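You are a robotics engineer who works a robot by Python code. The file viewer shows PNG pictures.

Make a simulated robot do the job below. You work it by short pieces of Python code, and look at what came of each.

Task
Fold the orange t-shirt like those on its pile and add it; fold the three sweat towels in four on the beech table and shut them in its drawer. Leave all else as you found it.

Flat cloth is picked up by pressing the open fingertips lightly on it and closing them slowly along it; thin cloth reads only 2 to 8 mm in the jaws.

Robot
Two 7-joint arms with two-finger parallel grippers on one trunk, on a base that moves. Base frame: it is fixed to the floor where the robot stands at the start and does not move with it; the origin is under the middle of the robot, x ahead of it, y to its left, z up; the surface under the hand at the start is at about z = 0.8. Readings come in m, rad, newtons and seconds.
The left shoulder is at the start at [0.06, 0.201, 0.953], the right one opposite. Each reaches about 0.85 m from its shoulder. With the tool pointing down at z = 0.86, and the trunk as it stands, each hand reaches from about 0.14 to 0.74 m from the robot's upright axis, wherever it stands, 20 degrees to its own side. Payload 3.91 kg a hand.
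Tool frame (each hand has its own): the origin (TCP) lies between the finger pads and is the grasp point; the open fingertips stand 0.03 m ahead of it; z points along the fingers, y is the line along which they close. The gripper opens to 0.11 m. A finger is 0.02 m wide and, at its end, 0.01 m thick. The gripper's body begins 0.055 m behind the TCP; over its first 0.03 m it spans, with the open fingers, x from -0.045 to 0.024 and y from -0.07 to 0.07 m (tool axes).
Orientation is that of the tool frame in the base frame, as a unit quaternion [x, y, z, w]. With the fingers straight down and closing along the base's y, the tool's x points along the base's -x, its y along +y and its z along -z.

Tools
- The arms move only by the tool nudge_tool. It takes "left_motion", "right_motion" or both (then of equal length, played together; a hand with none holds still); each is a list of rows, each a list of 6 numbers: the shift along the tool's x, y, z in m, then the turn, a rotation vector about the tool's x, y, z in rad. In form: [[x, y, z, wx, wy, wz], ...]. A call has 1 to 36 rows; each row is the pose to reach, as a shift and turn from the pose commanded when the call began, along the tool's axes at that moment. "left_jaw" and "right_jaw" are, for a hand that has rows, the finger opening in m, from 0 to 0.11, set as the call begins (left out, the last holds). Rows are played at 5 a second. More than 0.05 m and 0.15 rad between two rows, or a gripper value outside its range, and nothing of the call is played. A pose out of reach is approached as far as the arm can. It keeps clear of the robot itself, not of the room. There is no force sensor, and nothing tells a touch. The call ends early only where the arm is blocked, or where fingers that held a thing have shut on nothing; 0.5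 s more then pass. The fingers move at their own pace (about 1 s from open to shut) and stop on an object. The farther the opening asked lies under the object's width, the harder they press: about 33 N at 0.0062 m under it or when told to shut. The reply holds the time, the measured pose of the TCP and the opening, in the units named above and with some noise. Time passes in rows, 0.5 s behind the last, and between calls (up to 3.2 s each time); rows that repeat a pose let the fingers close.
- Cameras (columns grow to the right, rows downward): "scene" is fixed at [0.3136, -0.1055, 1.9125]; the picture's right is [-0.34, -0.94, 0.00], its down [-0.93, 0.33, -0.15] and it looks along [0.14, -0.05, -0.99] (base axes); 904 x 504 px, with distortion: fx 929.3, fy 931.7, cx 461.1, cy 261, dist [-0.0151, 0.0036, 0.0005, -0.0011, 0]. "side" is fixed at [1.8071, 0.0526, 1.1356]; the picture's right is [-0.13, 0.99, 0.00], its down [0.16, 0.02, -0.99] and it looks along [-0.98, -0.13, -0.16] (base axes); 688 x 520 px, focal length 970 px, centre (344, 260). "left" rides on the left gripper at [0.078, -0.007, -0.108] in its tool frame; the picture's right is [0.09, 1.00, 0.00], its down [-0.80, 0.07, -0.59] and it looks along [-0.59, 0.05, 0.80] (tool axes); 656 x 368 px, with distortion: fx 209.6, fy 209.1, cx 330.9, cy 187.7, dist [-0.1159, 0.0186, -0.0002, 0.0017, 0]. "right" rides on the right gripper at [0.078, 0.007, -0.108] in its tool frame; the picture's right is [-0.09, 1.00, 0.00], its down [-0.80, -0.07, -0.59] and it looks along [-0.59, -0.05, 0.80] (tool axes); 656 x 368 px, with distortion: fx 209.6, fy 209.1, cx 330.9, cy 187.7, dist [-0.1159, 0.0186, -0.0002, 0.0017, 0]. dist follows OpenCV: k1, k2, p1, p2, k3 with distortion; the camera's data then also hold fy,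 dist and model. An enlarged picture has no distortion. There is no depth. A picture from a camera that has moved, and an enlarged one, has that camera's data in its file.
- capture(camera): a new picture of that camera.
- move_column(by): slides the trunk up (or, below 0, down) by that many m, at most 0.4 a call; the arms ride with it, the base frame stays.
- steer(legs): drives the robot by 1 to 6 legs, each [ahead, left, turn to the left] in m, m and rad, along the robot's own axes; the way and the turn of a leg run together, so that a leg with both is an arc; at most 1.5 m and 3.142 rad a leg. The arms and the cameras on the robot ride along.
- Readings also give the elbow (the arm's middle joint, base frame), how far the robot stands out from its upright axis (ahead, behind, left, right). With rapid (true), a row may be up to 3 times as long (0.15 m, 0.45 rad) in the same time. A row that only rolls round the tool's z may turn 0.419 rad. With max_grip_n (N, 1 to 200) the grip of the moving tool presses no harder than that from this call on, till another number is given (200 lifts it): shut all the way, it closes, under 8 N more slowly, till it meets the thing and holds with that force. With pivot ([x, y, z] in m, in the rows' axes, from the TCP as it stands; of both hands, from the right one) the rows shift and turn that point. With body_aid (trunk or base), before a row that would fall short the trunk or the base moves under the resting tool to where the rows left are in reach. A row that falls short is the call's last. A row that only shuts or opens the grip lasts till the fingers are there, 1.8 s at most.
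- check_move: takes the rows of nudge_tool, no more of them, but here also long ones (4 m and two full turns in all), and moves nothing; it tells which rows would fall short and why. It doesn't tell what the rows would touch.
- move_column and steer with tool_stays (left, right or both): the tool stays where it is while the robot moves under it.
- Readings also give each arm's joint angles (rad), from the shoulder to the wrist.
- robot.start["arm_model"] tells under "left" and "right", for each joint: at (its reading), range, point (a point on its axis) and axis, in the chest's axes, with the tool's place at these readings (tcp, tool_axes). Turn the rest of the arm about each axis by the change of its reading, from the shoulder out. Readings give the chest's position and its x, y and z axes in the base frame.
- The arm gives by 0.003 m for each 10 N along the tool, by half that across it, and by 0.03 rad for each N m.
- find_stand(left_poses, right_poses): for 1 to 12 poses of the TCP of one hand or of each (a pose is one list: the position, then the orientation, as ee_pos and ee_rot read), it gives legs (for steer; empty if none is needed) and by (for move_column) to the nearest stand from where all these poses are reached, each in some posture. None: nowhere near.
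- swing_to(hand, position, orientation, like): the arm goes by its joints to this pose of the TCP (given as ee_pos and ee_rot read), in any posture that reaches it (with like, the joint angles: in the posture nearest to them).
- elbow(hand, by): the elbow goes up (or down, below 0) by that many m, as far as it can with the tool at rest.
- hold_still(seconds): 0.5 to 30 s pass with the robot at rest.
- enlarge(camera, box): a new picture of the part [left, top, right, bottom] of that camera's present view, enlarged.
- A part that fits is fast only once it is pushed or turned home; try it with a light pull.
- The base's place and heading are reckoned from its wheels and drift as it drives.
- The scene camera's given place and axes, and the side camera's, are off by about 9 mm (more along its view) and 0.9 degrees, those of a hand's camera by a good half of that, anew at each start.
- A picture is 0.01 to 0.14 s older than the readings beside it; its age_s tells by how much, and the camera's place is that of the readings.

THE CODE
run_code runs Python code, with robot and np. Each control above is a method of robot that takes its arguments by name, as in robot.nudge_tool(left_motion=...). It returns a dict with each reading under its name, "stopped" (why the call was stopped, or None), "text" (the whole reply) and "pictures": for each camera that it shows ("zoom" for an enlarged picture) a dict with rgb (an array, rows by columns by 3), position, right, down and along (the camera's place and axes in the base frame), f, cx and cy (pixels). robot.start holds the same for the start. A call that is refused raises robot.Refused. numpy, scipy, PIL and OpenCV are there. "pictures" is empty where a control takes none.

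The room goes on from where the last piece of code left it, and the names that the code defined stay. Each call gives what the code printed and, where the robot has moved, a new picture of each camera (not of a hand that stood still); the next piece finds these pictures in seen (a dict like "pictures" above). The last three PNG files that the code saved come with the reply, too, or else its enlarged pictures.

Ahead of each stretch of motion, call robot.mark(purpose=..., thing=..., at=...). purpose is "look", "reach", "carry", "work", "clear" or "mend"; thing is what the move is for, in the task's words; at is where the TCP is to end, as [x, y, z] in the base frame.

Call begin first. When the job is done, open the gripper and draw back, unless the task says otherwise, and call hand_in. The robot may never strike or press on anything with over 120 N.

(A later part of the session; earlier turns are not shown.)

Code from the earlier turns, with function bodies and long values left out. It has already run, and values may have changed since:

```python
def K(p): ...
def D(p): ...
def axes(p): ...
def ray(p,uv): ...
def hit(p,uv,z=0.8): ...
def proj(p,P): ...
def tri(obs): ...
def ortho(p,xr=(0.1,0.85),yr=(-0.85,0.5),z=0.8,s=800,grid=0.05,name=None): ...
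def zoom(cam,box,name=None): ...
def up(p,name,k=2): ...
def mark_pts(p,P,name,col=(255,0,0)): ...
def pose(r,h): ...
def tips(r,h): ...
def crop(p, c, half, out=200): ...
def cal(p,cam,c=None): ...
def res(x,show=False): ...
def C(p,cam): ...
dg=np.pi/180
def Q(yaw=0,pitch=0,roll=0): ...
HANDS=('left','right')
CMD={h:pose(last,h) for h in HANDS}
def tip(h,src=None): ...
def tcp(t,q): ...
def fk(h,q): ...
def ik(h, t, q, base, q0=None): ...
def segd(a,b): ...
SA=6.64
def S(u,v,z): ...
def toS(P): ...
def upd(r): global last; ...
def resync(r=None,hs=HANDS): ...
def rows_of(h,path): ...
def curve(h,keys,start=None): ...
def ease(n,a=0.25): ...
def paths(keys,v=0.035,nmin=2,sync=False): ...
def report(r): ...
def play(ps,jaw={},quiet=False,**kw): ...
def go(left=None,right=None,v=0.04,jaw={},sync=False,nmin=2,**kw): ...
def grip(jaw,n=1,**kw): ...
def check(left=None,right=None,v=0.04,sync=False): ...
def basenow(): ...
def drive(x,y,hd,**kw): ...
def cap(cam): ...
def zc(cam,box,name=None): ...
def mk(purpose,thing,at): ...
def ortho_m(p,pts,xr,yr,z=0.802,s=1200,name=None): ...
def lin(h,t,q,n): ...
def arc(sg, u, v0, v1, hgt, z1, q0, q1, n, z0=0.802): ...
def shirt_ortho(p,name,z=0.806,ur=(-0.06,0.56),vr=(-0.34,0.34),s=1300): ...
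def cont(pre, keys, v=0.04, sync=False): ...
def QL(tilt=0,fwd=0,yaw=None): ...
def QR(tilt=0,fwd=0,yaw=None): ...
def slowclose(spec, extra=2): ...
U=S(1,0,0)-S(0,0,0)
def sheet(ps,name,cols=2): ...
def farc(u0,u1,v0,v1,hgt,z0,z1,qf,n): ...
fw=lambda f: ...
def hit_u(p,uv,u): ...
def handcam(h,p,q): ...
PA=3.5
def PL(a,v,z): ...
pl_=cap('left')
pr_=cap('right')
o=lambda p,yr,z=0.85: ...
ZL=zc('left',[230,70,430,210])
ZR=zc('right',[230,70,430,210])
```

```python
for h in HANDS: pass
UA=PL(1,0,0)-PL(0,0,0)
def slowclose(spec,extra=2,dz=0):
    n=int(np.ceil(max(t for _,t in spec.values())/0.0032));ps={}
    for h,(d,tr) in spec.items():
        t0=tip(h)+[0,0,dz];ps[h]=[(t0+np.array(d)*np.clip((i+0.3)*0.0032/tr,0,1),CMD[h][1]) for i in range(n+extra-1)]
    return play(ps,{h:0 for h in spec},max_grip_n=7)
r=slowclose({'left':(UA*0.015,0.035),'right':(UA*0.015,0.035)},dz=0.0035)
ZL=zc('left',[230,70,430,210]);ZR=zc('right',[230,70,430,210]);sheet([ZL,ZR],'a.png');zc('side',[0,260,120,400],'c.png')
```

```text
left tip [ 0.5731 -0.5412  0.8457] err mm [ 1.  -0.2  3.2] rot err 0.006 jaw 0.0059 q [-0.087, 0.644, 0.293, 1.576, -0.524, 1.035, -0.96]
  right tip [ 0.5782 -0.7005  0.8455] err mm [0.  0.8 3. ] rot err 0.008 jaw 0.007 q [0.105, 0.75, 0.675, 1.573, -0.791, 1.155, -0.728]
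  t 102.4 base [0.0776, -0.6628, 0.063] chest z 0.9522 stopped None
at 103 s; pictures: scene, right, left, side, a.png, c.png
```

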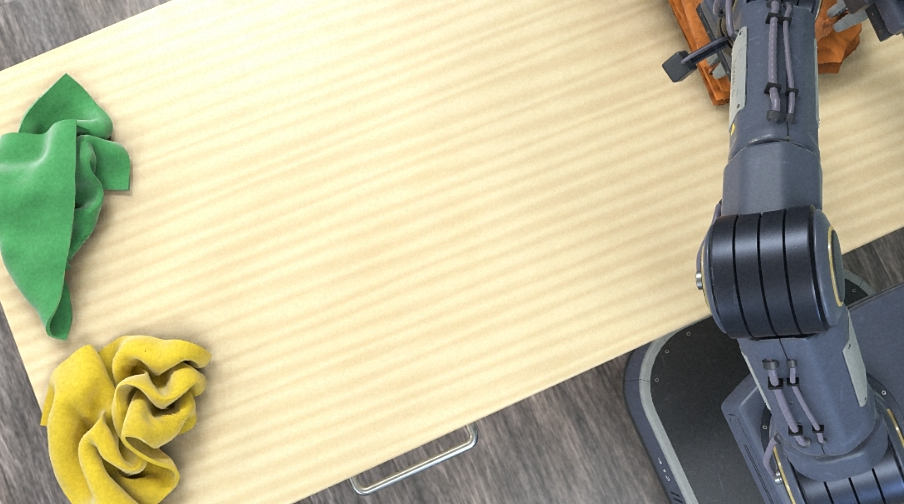

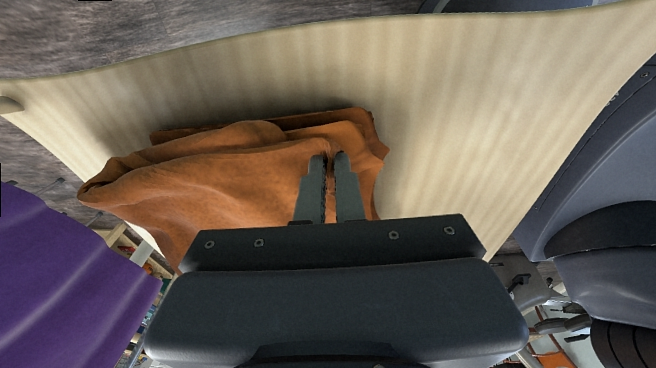

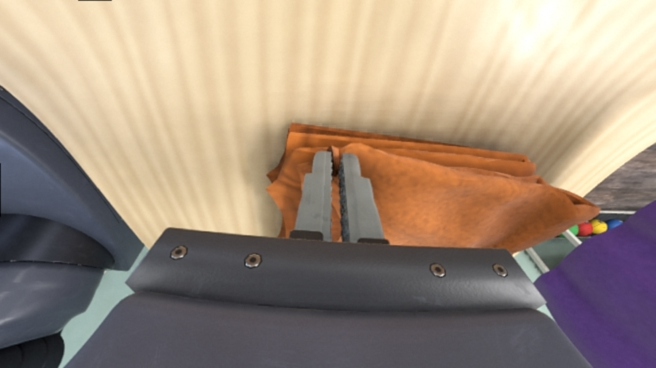

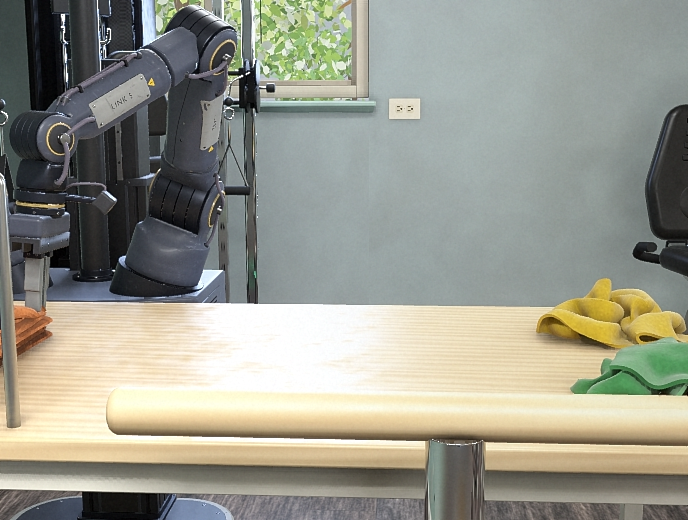

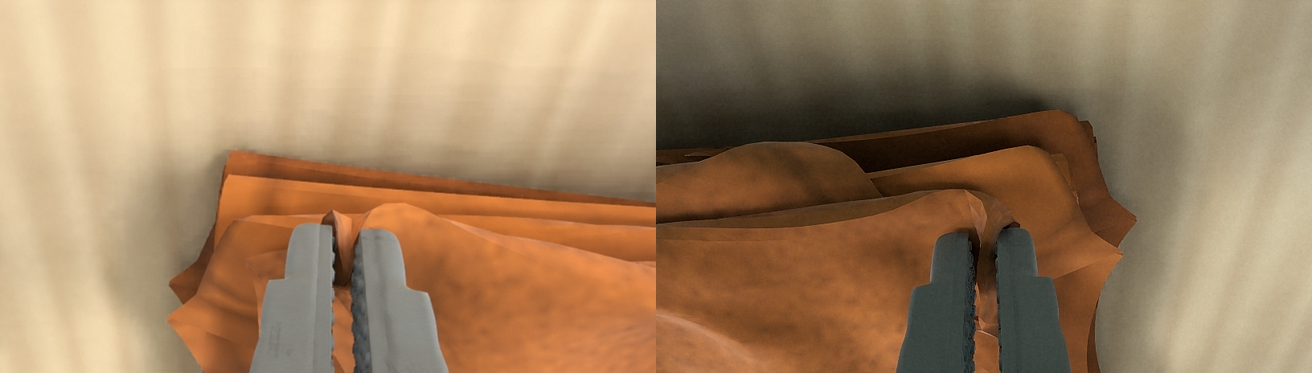

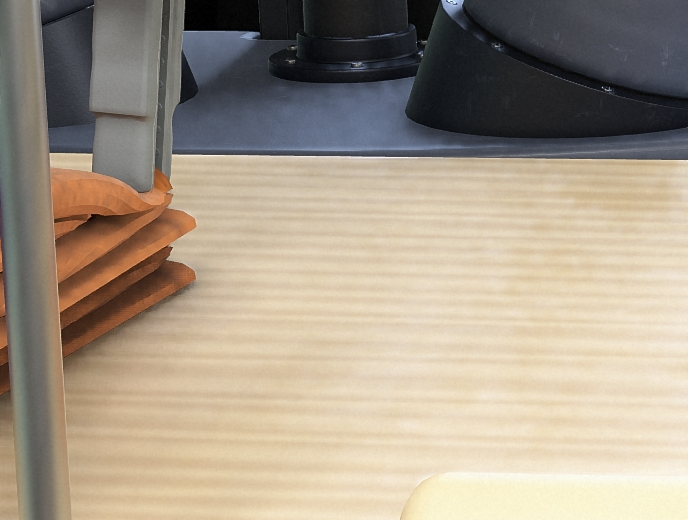

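```python
def toP(P):
    c,s_=np.cos(PA*dg),np.sin(PA*dg);d=np.atleast_2d(P)[:,:2]-[0.528,-0.632];return np.c_[d@[c,s_],d@[-s_,c]]
print(toP(tip('left')),toP(tip('right')))
VL,VR=0.084,-0.076
seq=[(0.06,0.89,10),(0.13,0.99,20),(0.16,1.10,28),(0.09,1.235,35),(0.0,1.325,38)]
kl=[(PL(a,VL,z),QL(5,f,PA)) for a,z,f in seq];kr=[(PL(a,VR,z),QR(5,f,PA)) for a,z,f in seq]
check(kl,kr,v=0.03,sync=True)
```

```text
[[0.0494 0.0881]] [[ 0.0457 -0.072 ]]
25 rows every row is in reach
at 103 s; pictures: scene, side
```

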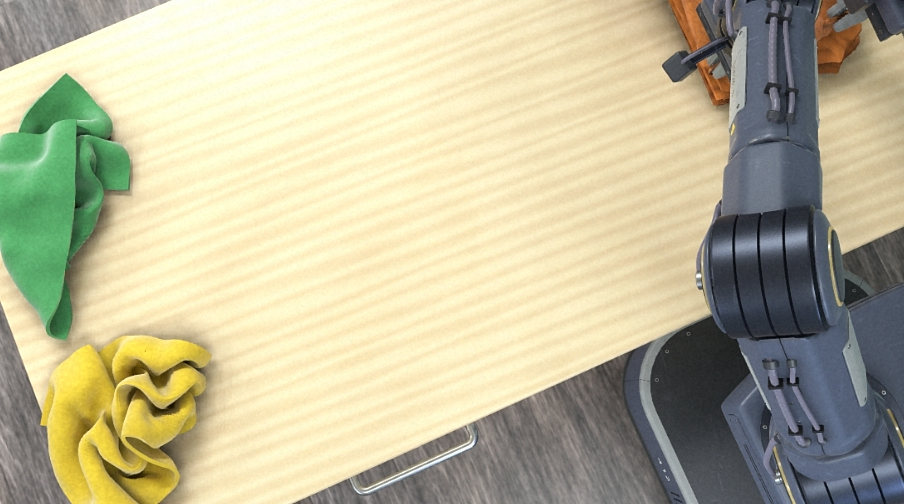

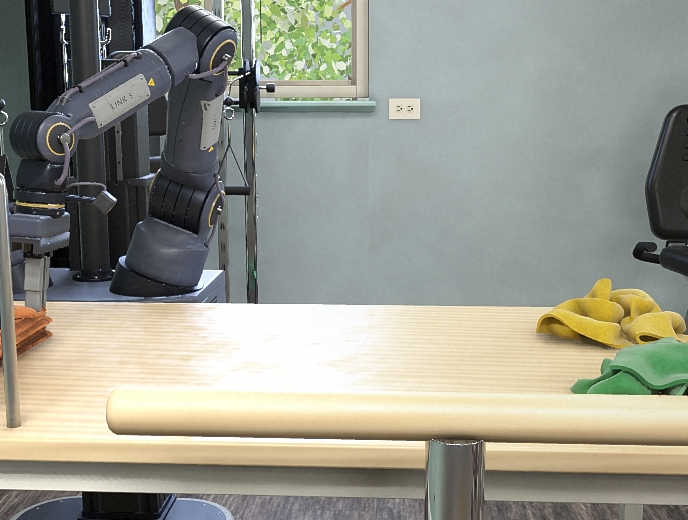

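```python
mk('mend','orange t-shirt',PL(-0.02,VL,1.35))
r=go(kl,kr,v=0.03,sync=True,jaw={'left':0,'right':0},max_grip_n=30)
sheet([zc('left',[100,0,460,200]),zc('right',[200,0,560,200])],'a.png');zc('side',[0,0,200,380],'c.png')
```

```text
left tip [ 0.5238 -0.5486  1.3252] err mm [ 0.9 -0.5  0.1] rot err 0.006 jaw 0.0024 q [-0.7, 0.363, 0.311, 0.63, -0.82, 1.817, -1.037]
  right tip [ 0.5328 -0.7077  1.3241] err mm [ 0.3  0.  -0.9] rot err 0.006 jaw 0.0026 q [-0.571, 0.424, 0.693, 0.611, -1.049, 1.888, -0.965]
  t 109.0 base [0.0776, -0.6628, 0.063] chest z 0.9529 stopped None
at 109 s; pictures: scene, right, left, side, a.png, c.png
```

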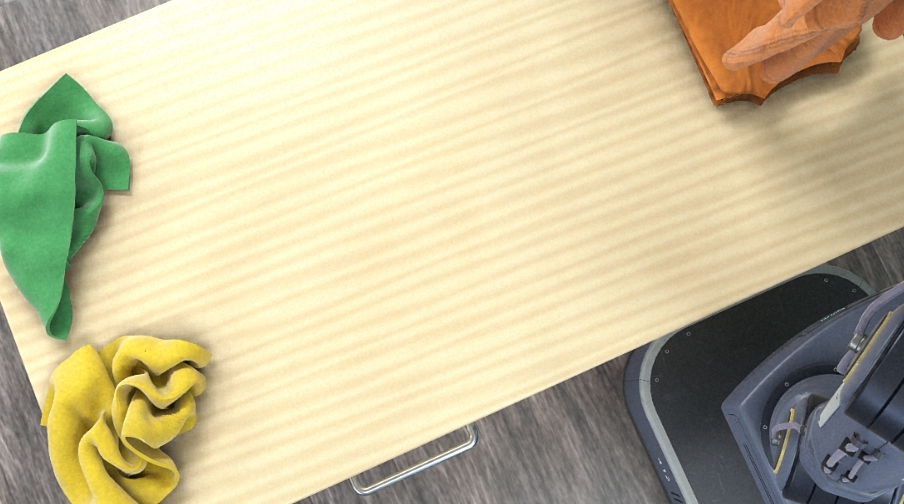

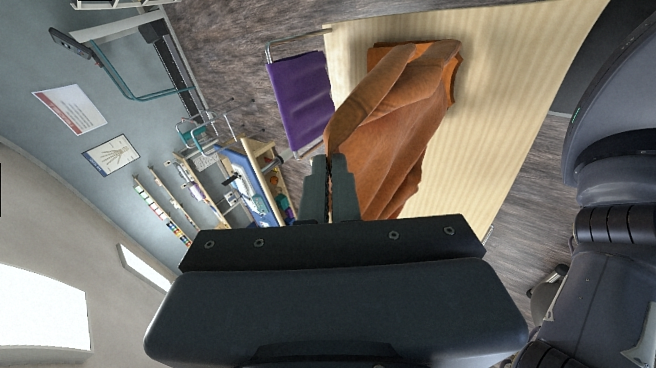

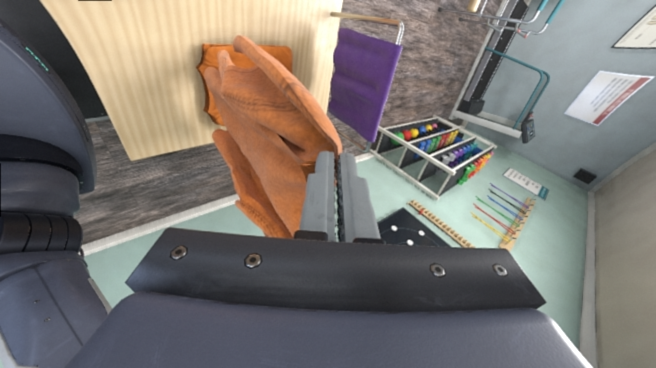

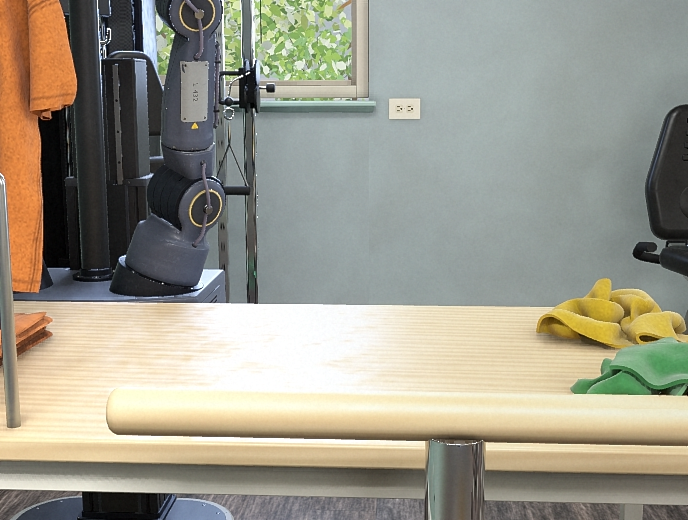

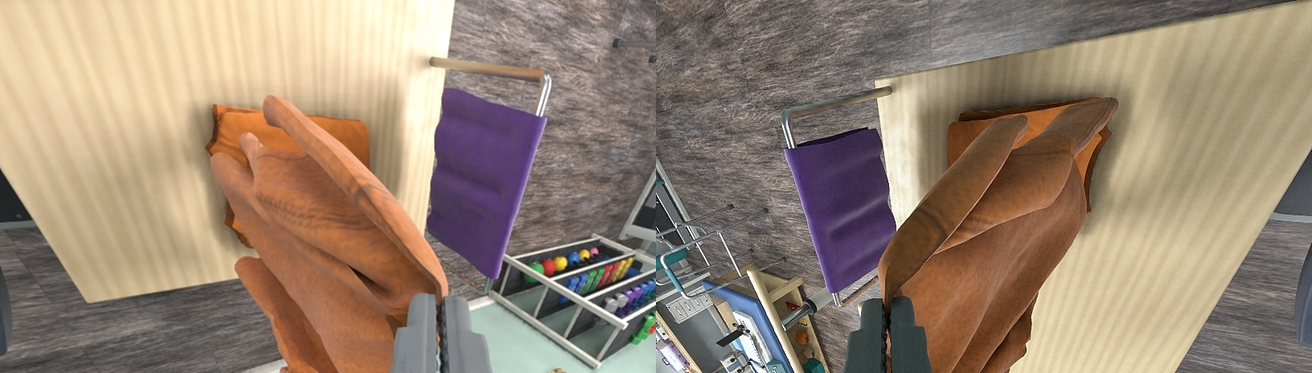

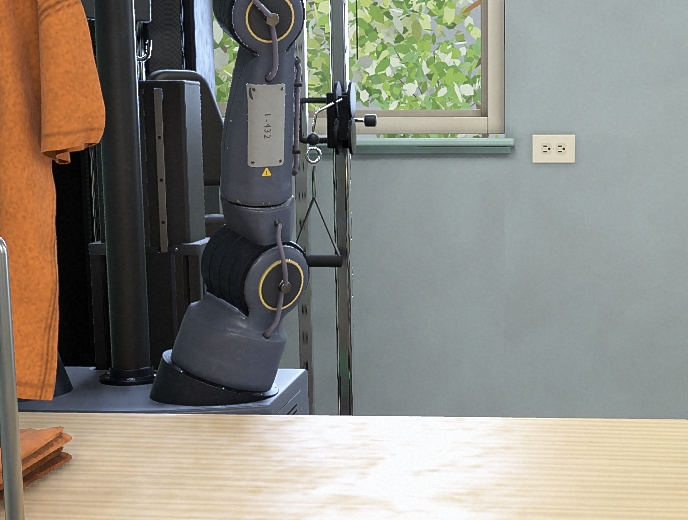

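```python
mk('mend','orange t-shirt',(0.47,-0.13,1.35))
drive(0.056,-0.265,0.116)
zc('side',[100,0,450,330],'c.png')
```

```text
left tip [ 0.4917 -0.1167  1.3249] err mm [0. 0. 0.] rot err 0.000 jaw 0.0024 q [-0.698, 0.365, 0.311, 0.627, -0.817, 1.82, -1.04]
  right tip [ 0.5103 -0.2753  1.324 ] err mm [0. 0. 0.] rot err 0.000 jaw 0.0026 q [-0.571, 0.424, 0.693, 0.611, -1.049, 1.888, -0.965]
  t 112.2 base [0.0505, -0.2579, 0.121] chest z 0.9529 stopped None
at 112 s; pictures: scene, right, left, side, c.png
```

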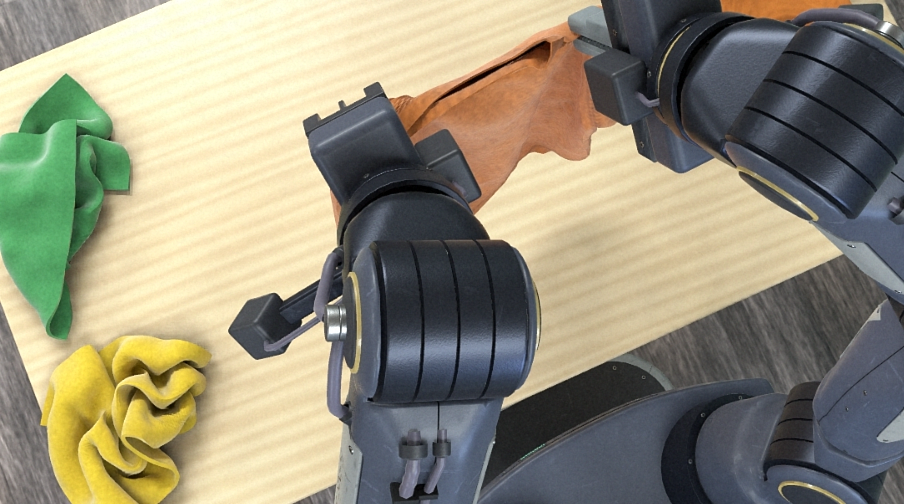

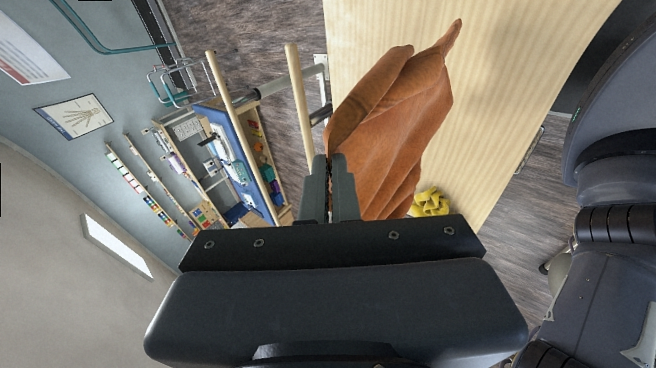

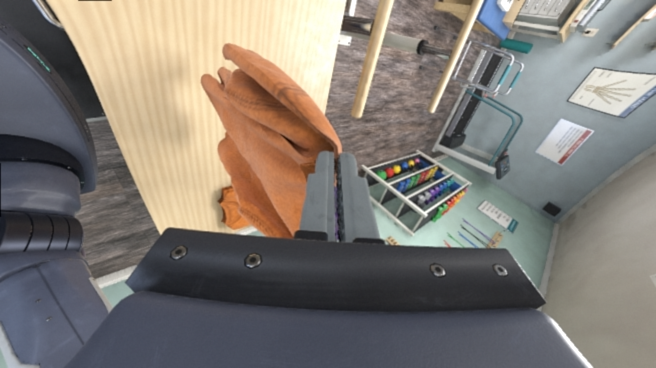

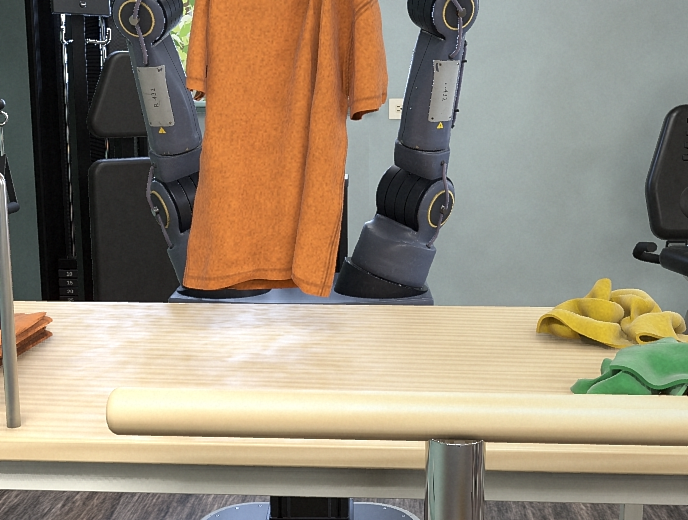

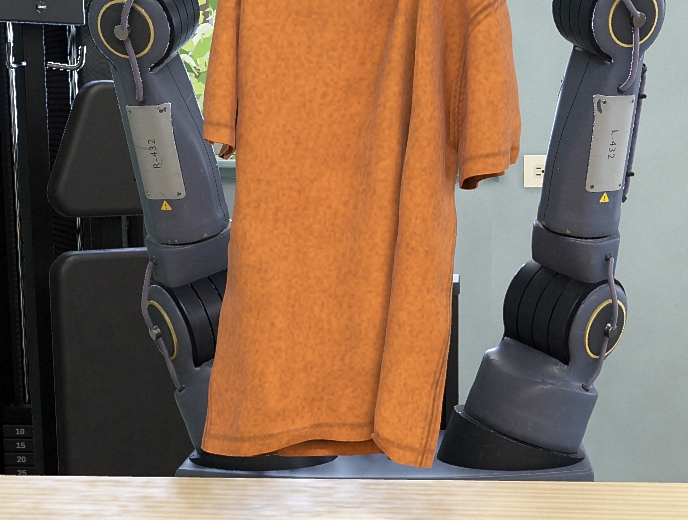

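```python
seq=[(0.06,1.31,30),(-0.018,1.275,20),(-0.01,1.245,14),(0.10,1.17,4),(0.23,1.06,-4),(0.36,0.93,-2),(0.445,0.825,6)]
kl=[(S(u,0.082,z),QL(5,f)) for u,z,f in seq];kr=[(S(u,-0.079,z),QR(5,f)) for u,z,f in seq]
check(kl,kr,v=0.03,sync=True)
```

```text
41 rows every row is in reach
at 115 s; pictures: scene, side
```

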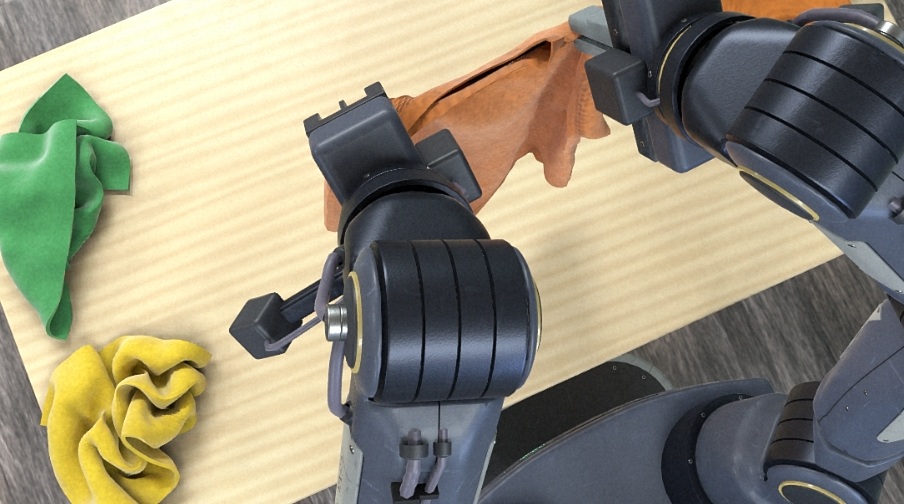

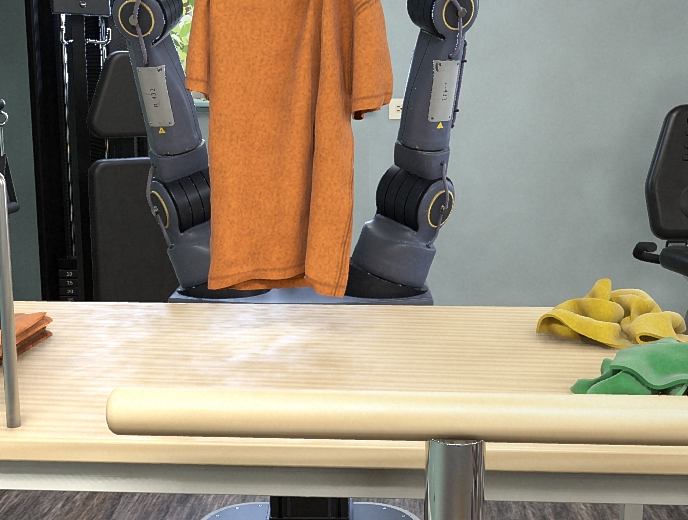

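```python
mk('mend','orange t-shirt',S(0.44,0.082,0.855))
r=go(kl,kr,v=0.035,sync=True)
sc=cap('scene');shirt_ortho(sc,'a.png');zc('side',[120,260,440,420],'c.png')
```

```text
left tip [ 0.7475 -0.0882  0.8258] err mm [0.1 0.7 0.8] rot err 0.006 jaw 0.0022 q [-0.314, 1.377, -0.93, 0.3, 0.642, 1.494, -1.51]
  right tip [ 0.7671 -0.2487  0.8259] err mm [ 1.1 -0.1  0.9] rot err 0.003 jaw 0.0026 q [-0.311, 1.368, -0.784, 0.29, 0.492, 1.484, -1.461]
  t 126.7 base [0.0505, -0.258, 0.121] chest z 0.9529 stopped None
at 127 s; pictures: scene, right, left, side, a.png, c.png
```

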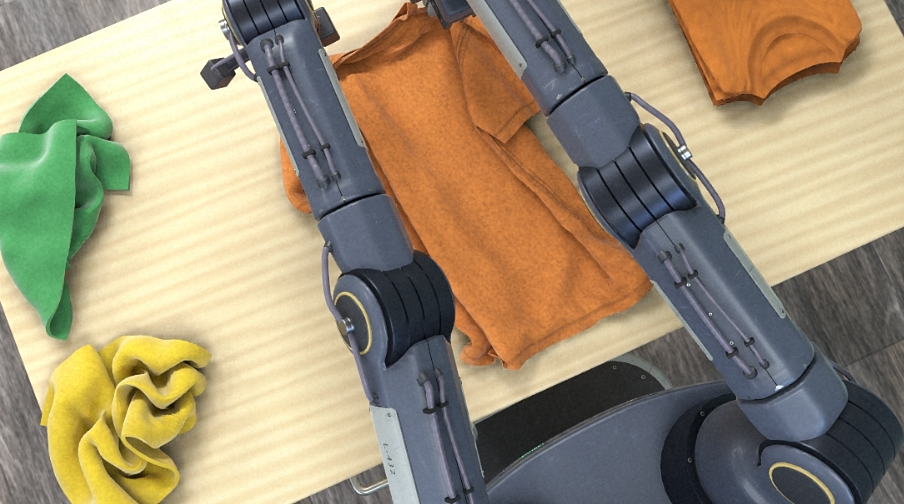

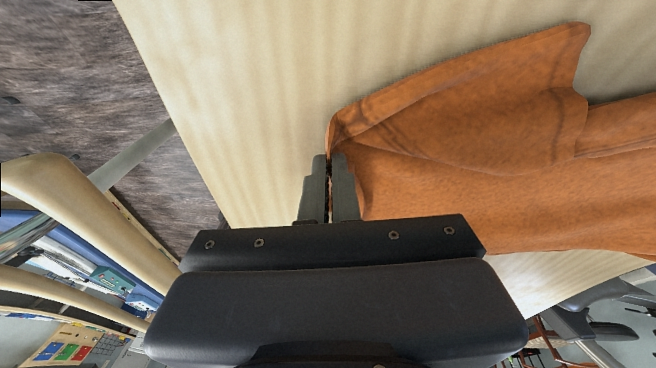

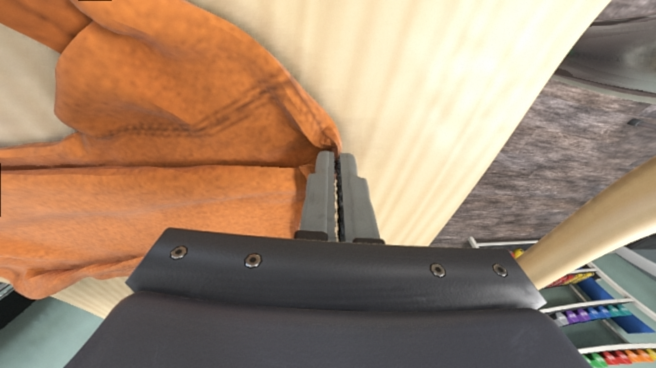

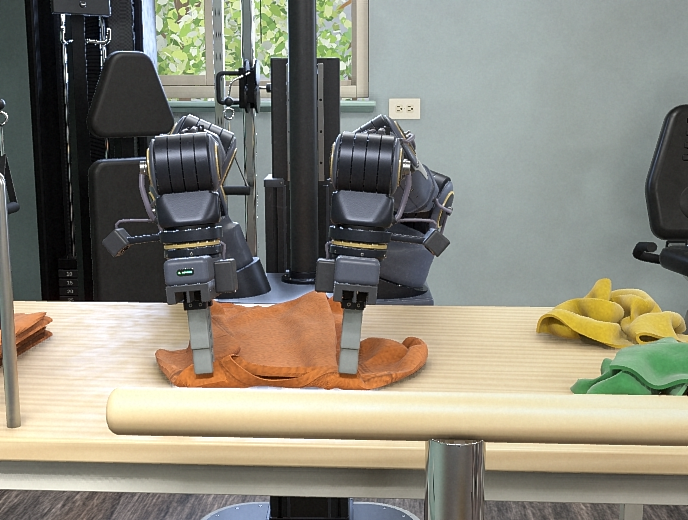

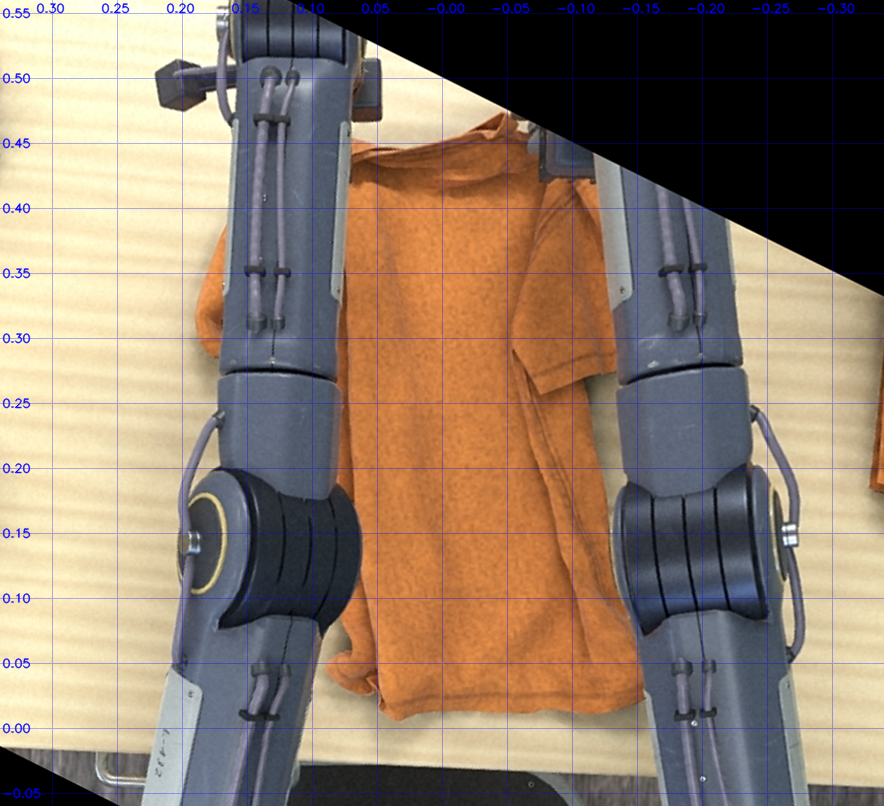

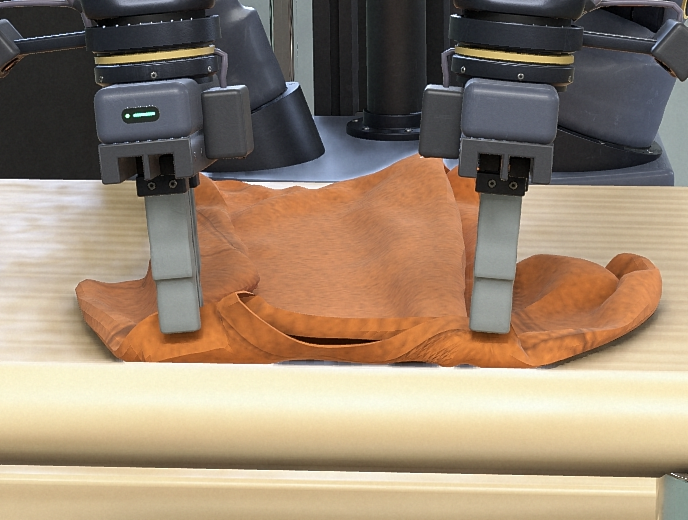

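```python
mk('mend','orange t-shirt',S(0.28,0.24,0.93))
seq=[(0.445,0.824,6),(0.447,0.822,7),(0.454,0.822,9),(0.466,0.824,13),(0.474,0.834,16),(0.472,0.855,17)]
pre={'left':[(S(u,0.082,z),QL(5,f)) for u,z,f in seq],'right':[(S(u,-0.079,z),QR(5,f)) for u,z,f in seq]}
ps=cont(pre,{'left':[(S(0.42,0.12,0.895),Q(SA-80,4,12)),(S(0.27,0.24,0.91),Q(SA-50,0,0))],'right':[(S(0.42,-0.12,0.895),Q(SA+80,4,-12)),(S(0.27,-0.22,0.91),Q(SA+50,0,0))]},sync=True)
r=play(ps,{'left':0.04,'right':0.04},max_grip_n=200)
sc=cap('scene');shirt_ortho(sc,'a.png');zc('side',[120,260,440,420],'c.png')
```

```text
left tip [0.5549 0.0481 0.9104] err mm [-0.5 -0.1  0.4] rot err 0.006 jaw 0.0403 q [-0.71, 0.897, -1.292, 1.309, 0.534, 1.36, -1.323]
  right tip [ 0.6085 -0.4095  0.9107] err mm [ 0.  -0.5  0.7] rot err 0.001 jaw 0.0396 q [-0.724, 0.827, -1.141, 1.326, 0.407, 1.316, -1.175]
  t 130.8 base [0.0505, -0.258, 0.121] chest z 0.9531 stopped None
at 131 s; pictures: scene, right, left, side, a.png, c.png
```

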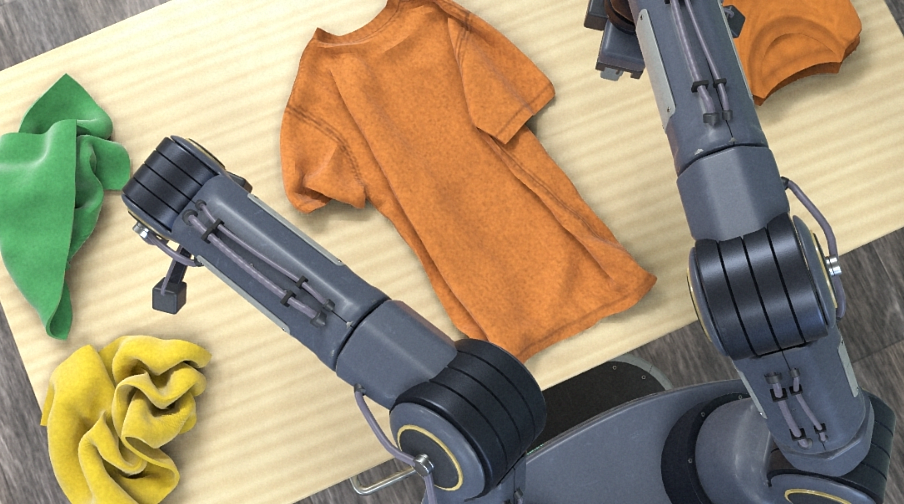

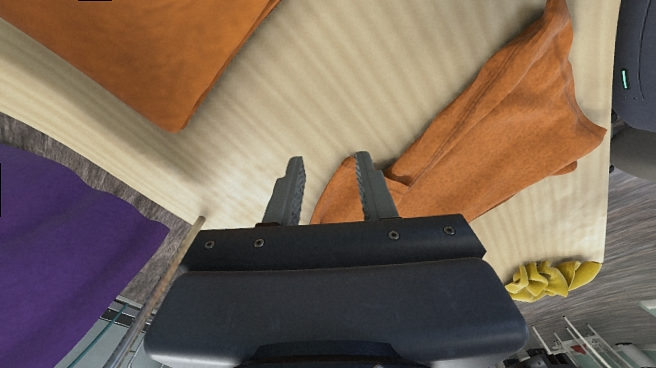

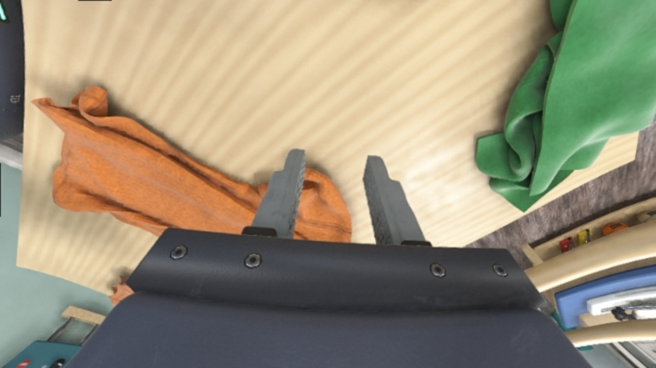

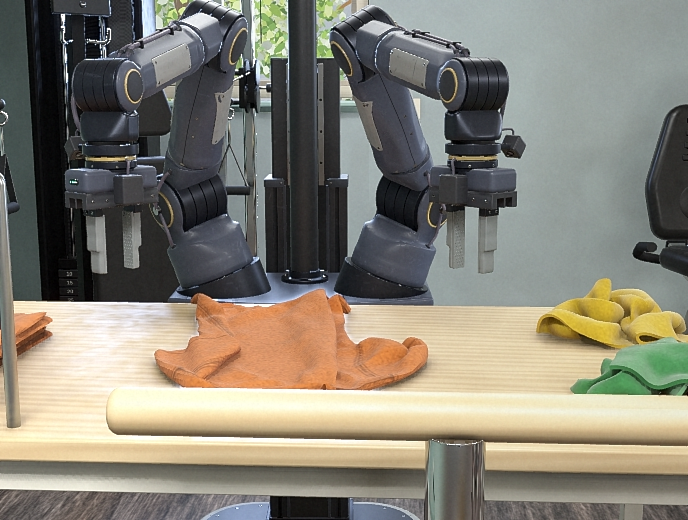

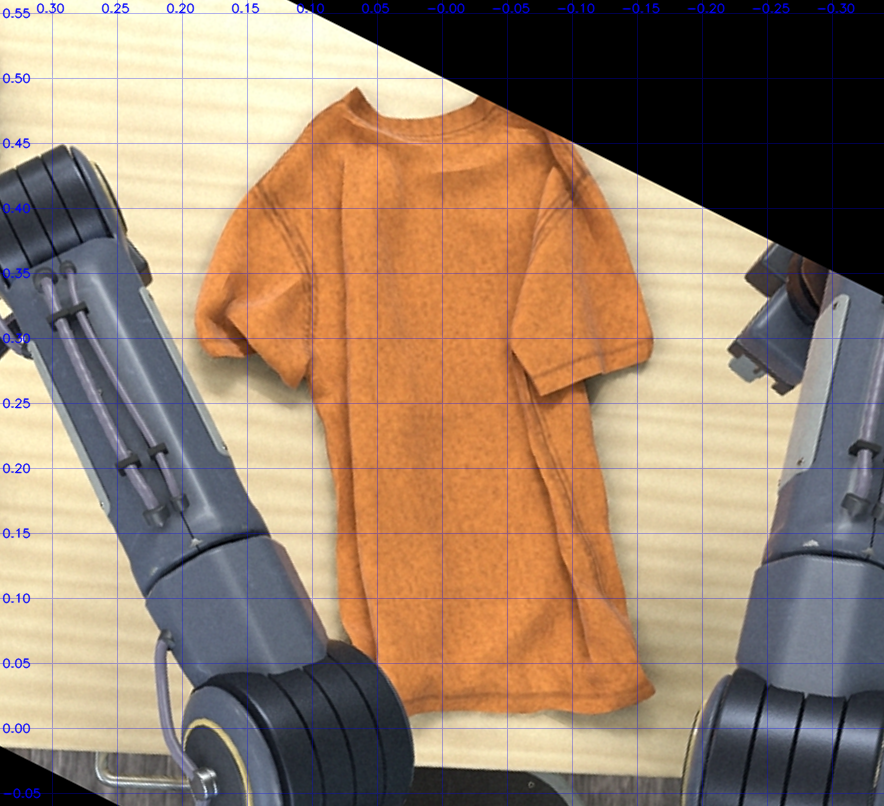

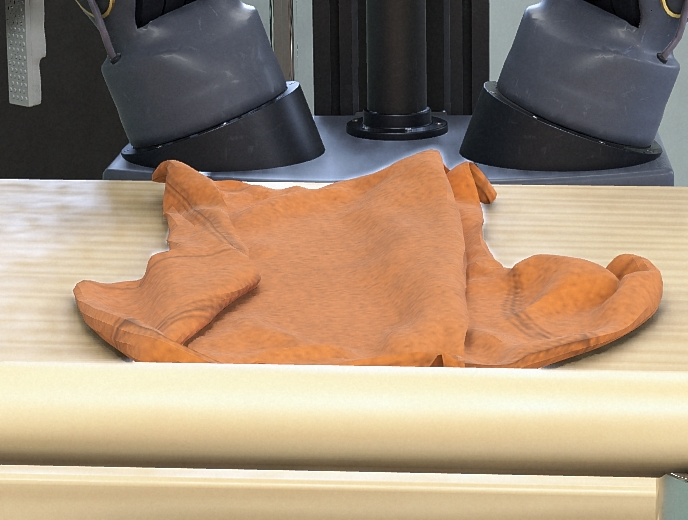

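```python
ZA=zc('scene',[255,120,415,230],'a.png');ZB=zc('scene',[440,60,600,170],'b.png')
sheet([zc('left',[20,60,200,160]),zc('left',[220,130,380,240]),zc('right',[300,120,460,230]),zc('right',[480,0,640,110])],'c.png')
```

```text
at 131 s; pictures: a.png, b.png, c.png
```

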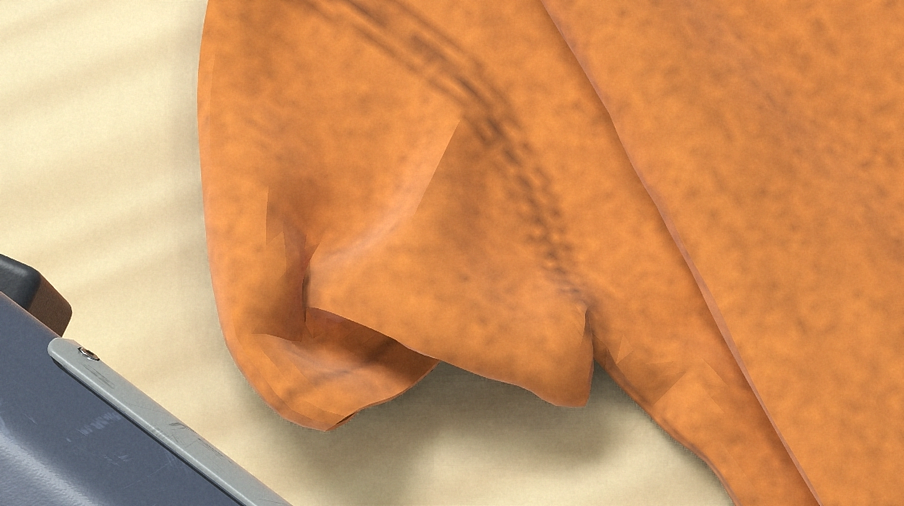

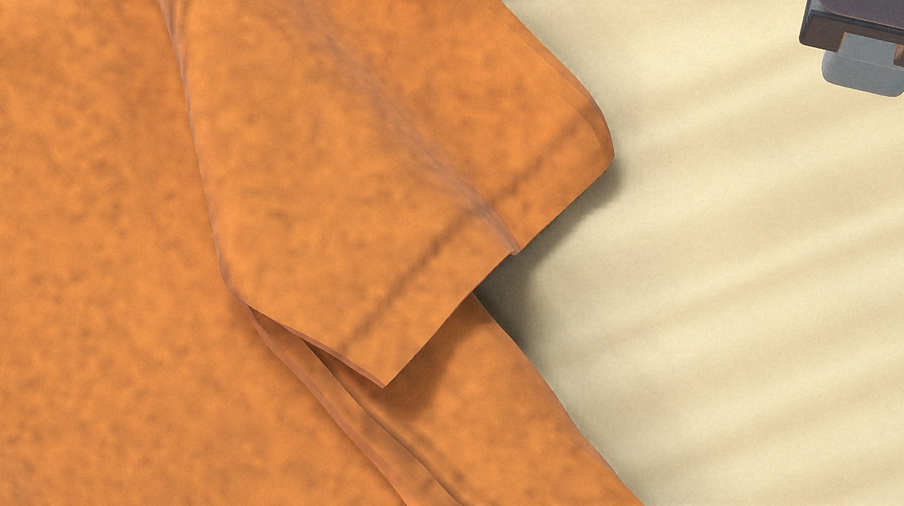

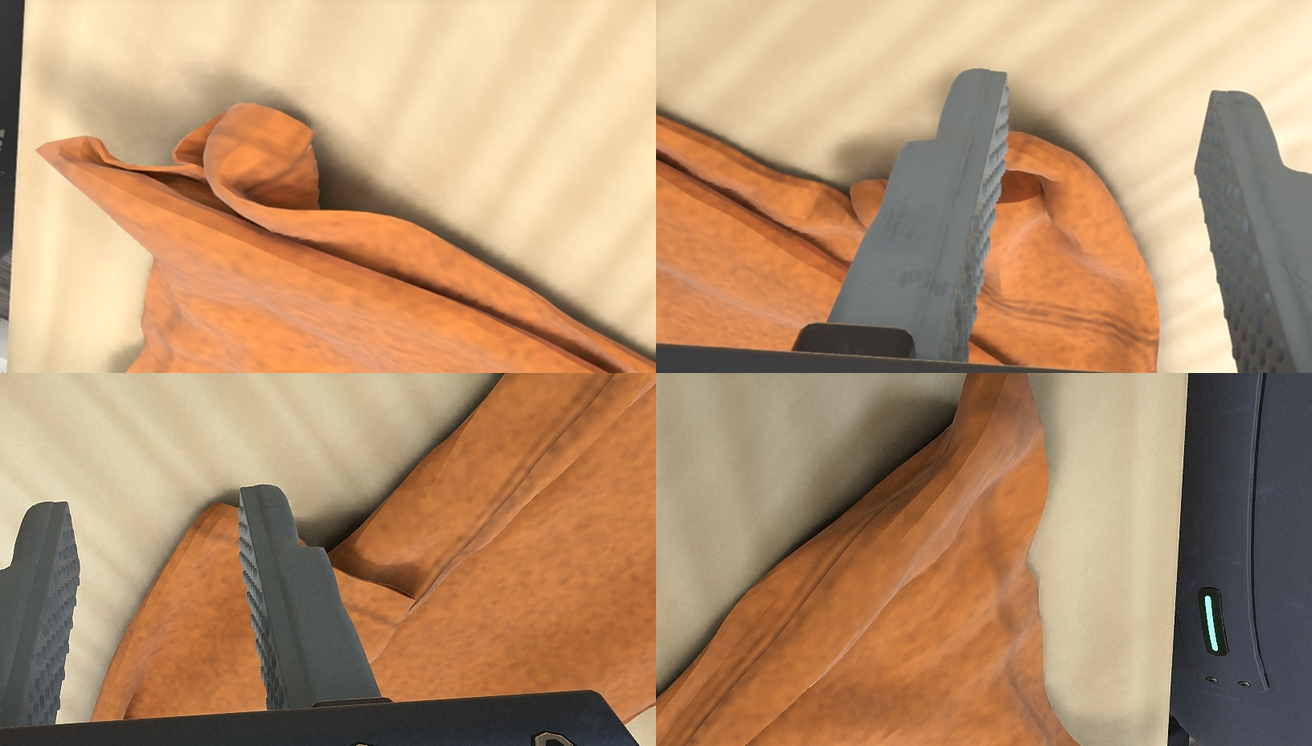

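```python
def swing(h,t,q,like):
    x,e,_=ik(h,t,q,basenow(),like)
    r=robot.swing_to(hand=h,position=[float(a) for a in tcp(t,q)],orientation=[float(a) for a in q.as_quat()],like=[float(a) for a in x]);upd(r)
    if r['stopped']: print(r['text'][:400]);resync(r,[h])
    else: CMD[h]=(tcp(t,q),q)
    report(r);return r
mk('mend','orange t-shirt',S(0.30,0.172,0.92))
swing('left',S(0.302,0.172,0.89),Q(SA+45,0,-3),[-0.1,0.8,0.1,1.2,-0.3,1.2,0.8])
mk('mend','orange t-shirt',S(0.30,-0.148,0.92))
swing('right',S(0.298,-0.148,0.89),Q(SA-45,0,3),[-0.1,0.8,0.1,1.2,-0.3,1.2,0.8])
pl_=cap('left');pr_=cap('right')
shirt_ortho(pl_,'a.png',z=0.815,ur=(0.2,0.42),vr=(0.05,0.27),s=2500);shirt_ortho(pr_,'b.png',z=0.815,ur=(0.2,0.42),vr=(-0.27,-0.05),s=2500)
```

```text
left tip [ 0.5949 -0.0152  0.8898] err mm [-0.1  0.7 -0.2] rot err 0.004 jaw 0.0403 q [-0.154, 0.679, -0.009, 1.239, -0.326, 1.246, 1.028]
  right tip [ 0.6086 -0.4093  0.9107] err mm [ 0.1 -0.3  0.7] rot err 0.001 jaw 0.0396 q [-0.724, 0.826, -1.143, 1.326, 0.407, 1.318, -1.175]
  t 133.9 base [0.0505, -0.258, 0.121] chest z 0.9529 stopped None
  left tip [ 0.5954 -0.016   0.8898] err mm [ 0.4 -0.1 -0.2] rot err 0.002 jaw 0.0403 q [-0.155, 0.681, -0.01, 1.237, -0.326, 1.246, 1.026]
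  right tip [ 0.6276 -0.3346  0.8894] err mm [-0.3 -0.3 -0.6] rot err 0.004 jaw 0.0396 q [-0.208, 0.689, 0.002, 1.26, -0.335, 1.239, 1.114]
  t 136.9 base [0.0505, -0.258, 0.121] chest z 0.9532 stopped None
at 137 s; pictures: scene, right, left, side, a.png, b.png
```

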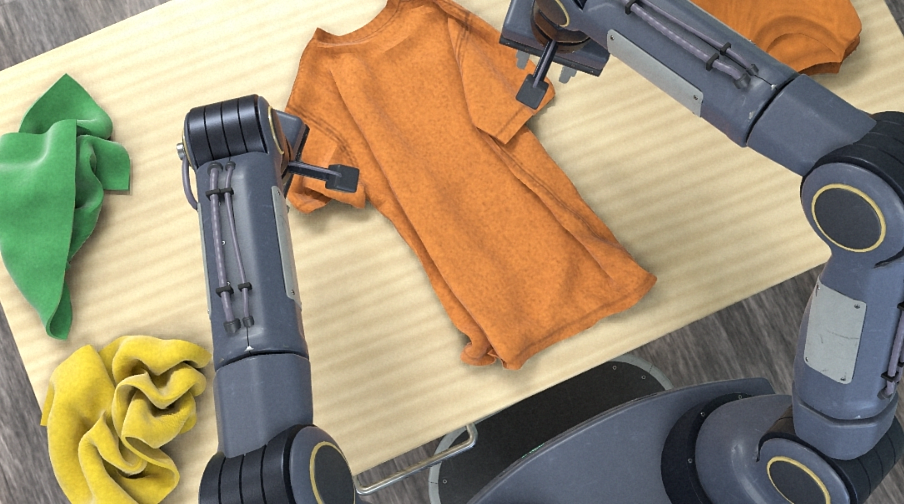

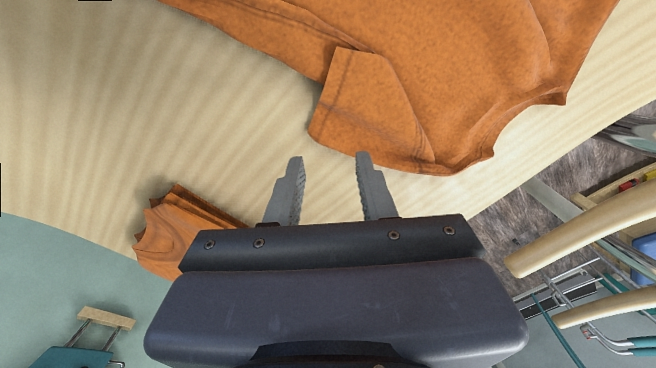

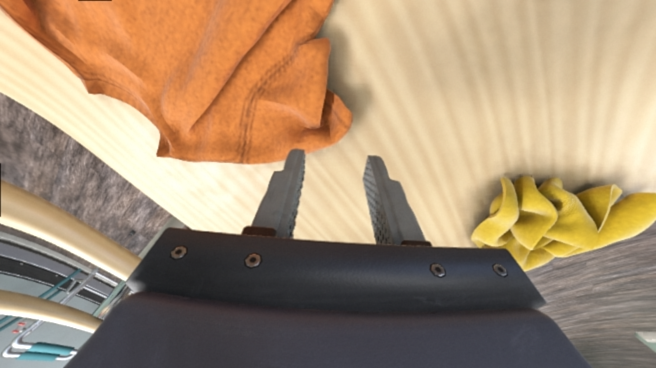

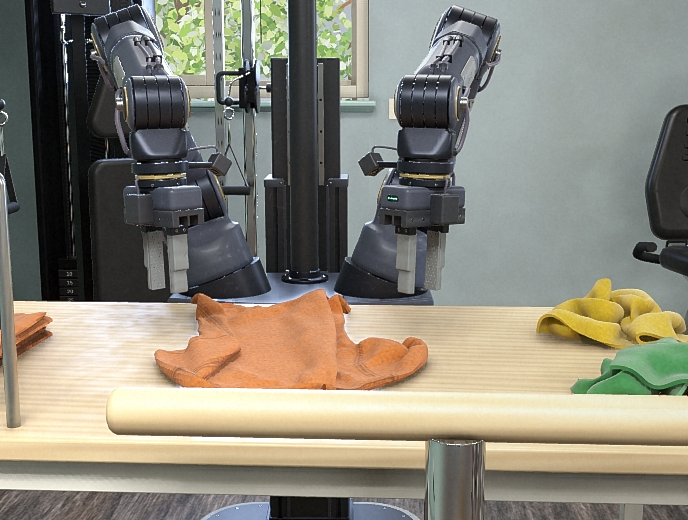

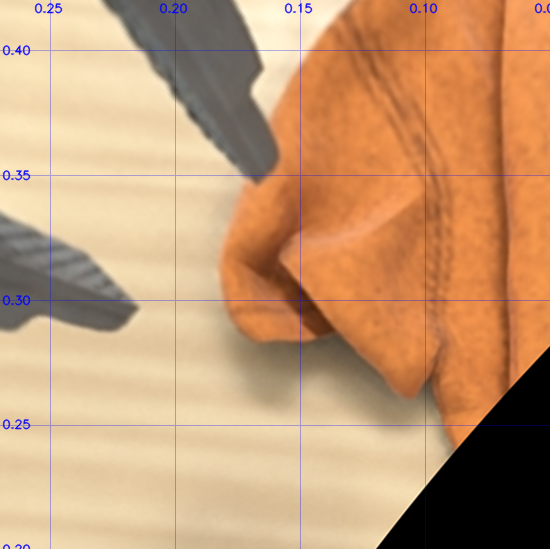

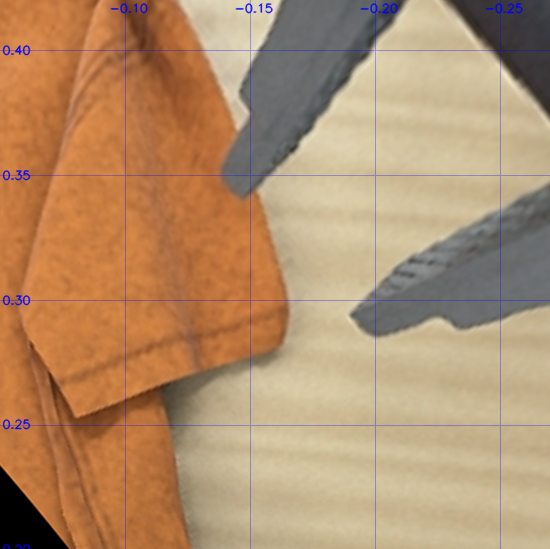

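```python
V=S(0,1,0)-S(0,0,0)
mk('mend','orange t-shirt',S(0.31,0.15,0.83))
r=go([(S(0.300,0.163,0.83),Q(SA+45,0,-3)),(S(0.300,0.163,0.7998),Q(SA+45,0,-3))],[(S(0.293,-0.149,0.83),Q(SA-45,0,3)),(S(0.293,-0.149,0.7998),Q(SA-45,0,3))],v=0.022,sync=True,jaw={'left':0.044,'right':0.044})
a=zc('left',[230,90,430,230]);b=zc('right',[230,90,430,230])
r=slowclose({'left':((U-V)*0.707*0.012,0.04),'right':((U+V)*0.707*0.012,0.04)})
sheet([a,b,zc('left',[230,90,430,230]),zc('right',[230,90,430,230])],'a.png')
```

```text
left tip [ 0.5943 -0.0253  0.8021] err mm [ 0.2 -0.2  2.3] rot err 0.003 jaw 0.0444 q [-0.127, 0.785, -0.035, 1.356, -0.34, 1.016, 1.056]
  right tip [ 0.6222 -0.3359  0.8017] err mm [-0.8 -0.1  1.9] rot err 0.002 jaw 0.0436 q [-0.168, 0.78, -0.03, 1.395, -0.353, 1.004, 1.129]
  t 138.5 base [0.0505, -0.258, 0.121] chest z 0.9535 stopped None
  left tip [ 0.6032 -0.0318  0.8027] err mm [-0.1  0.7  2.9] rot err 0.003 jaw 0.0046 q [-0.141, 0.817, -0.037, 1.306, -0.335, 1.045, 1.063]
  right tip [ 0.6294 -0.3274  0.8021] err mm [-1.1 -1.   2.3] rot err 0.006 jaw 0.004 q [-0.178, 0.81, -0.03, 1.349, -0.347, 1.025, 1.134]
  t 144.3 base [0.0505, -0.258, 0.121] chest z 0.9532 stopped None
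at 144 s; pictures: scene, right, left, side, a.png
```

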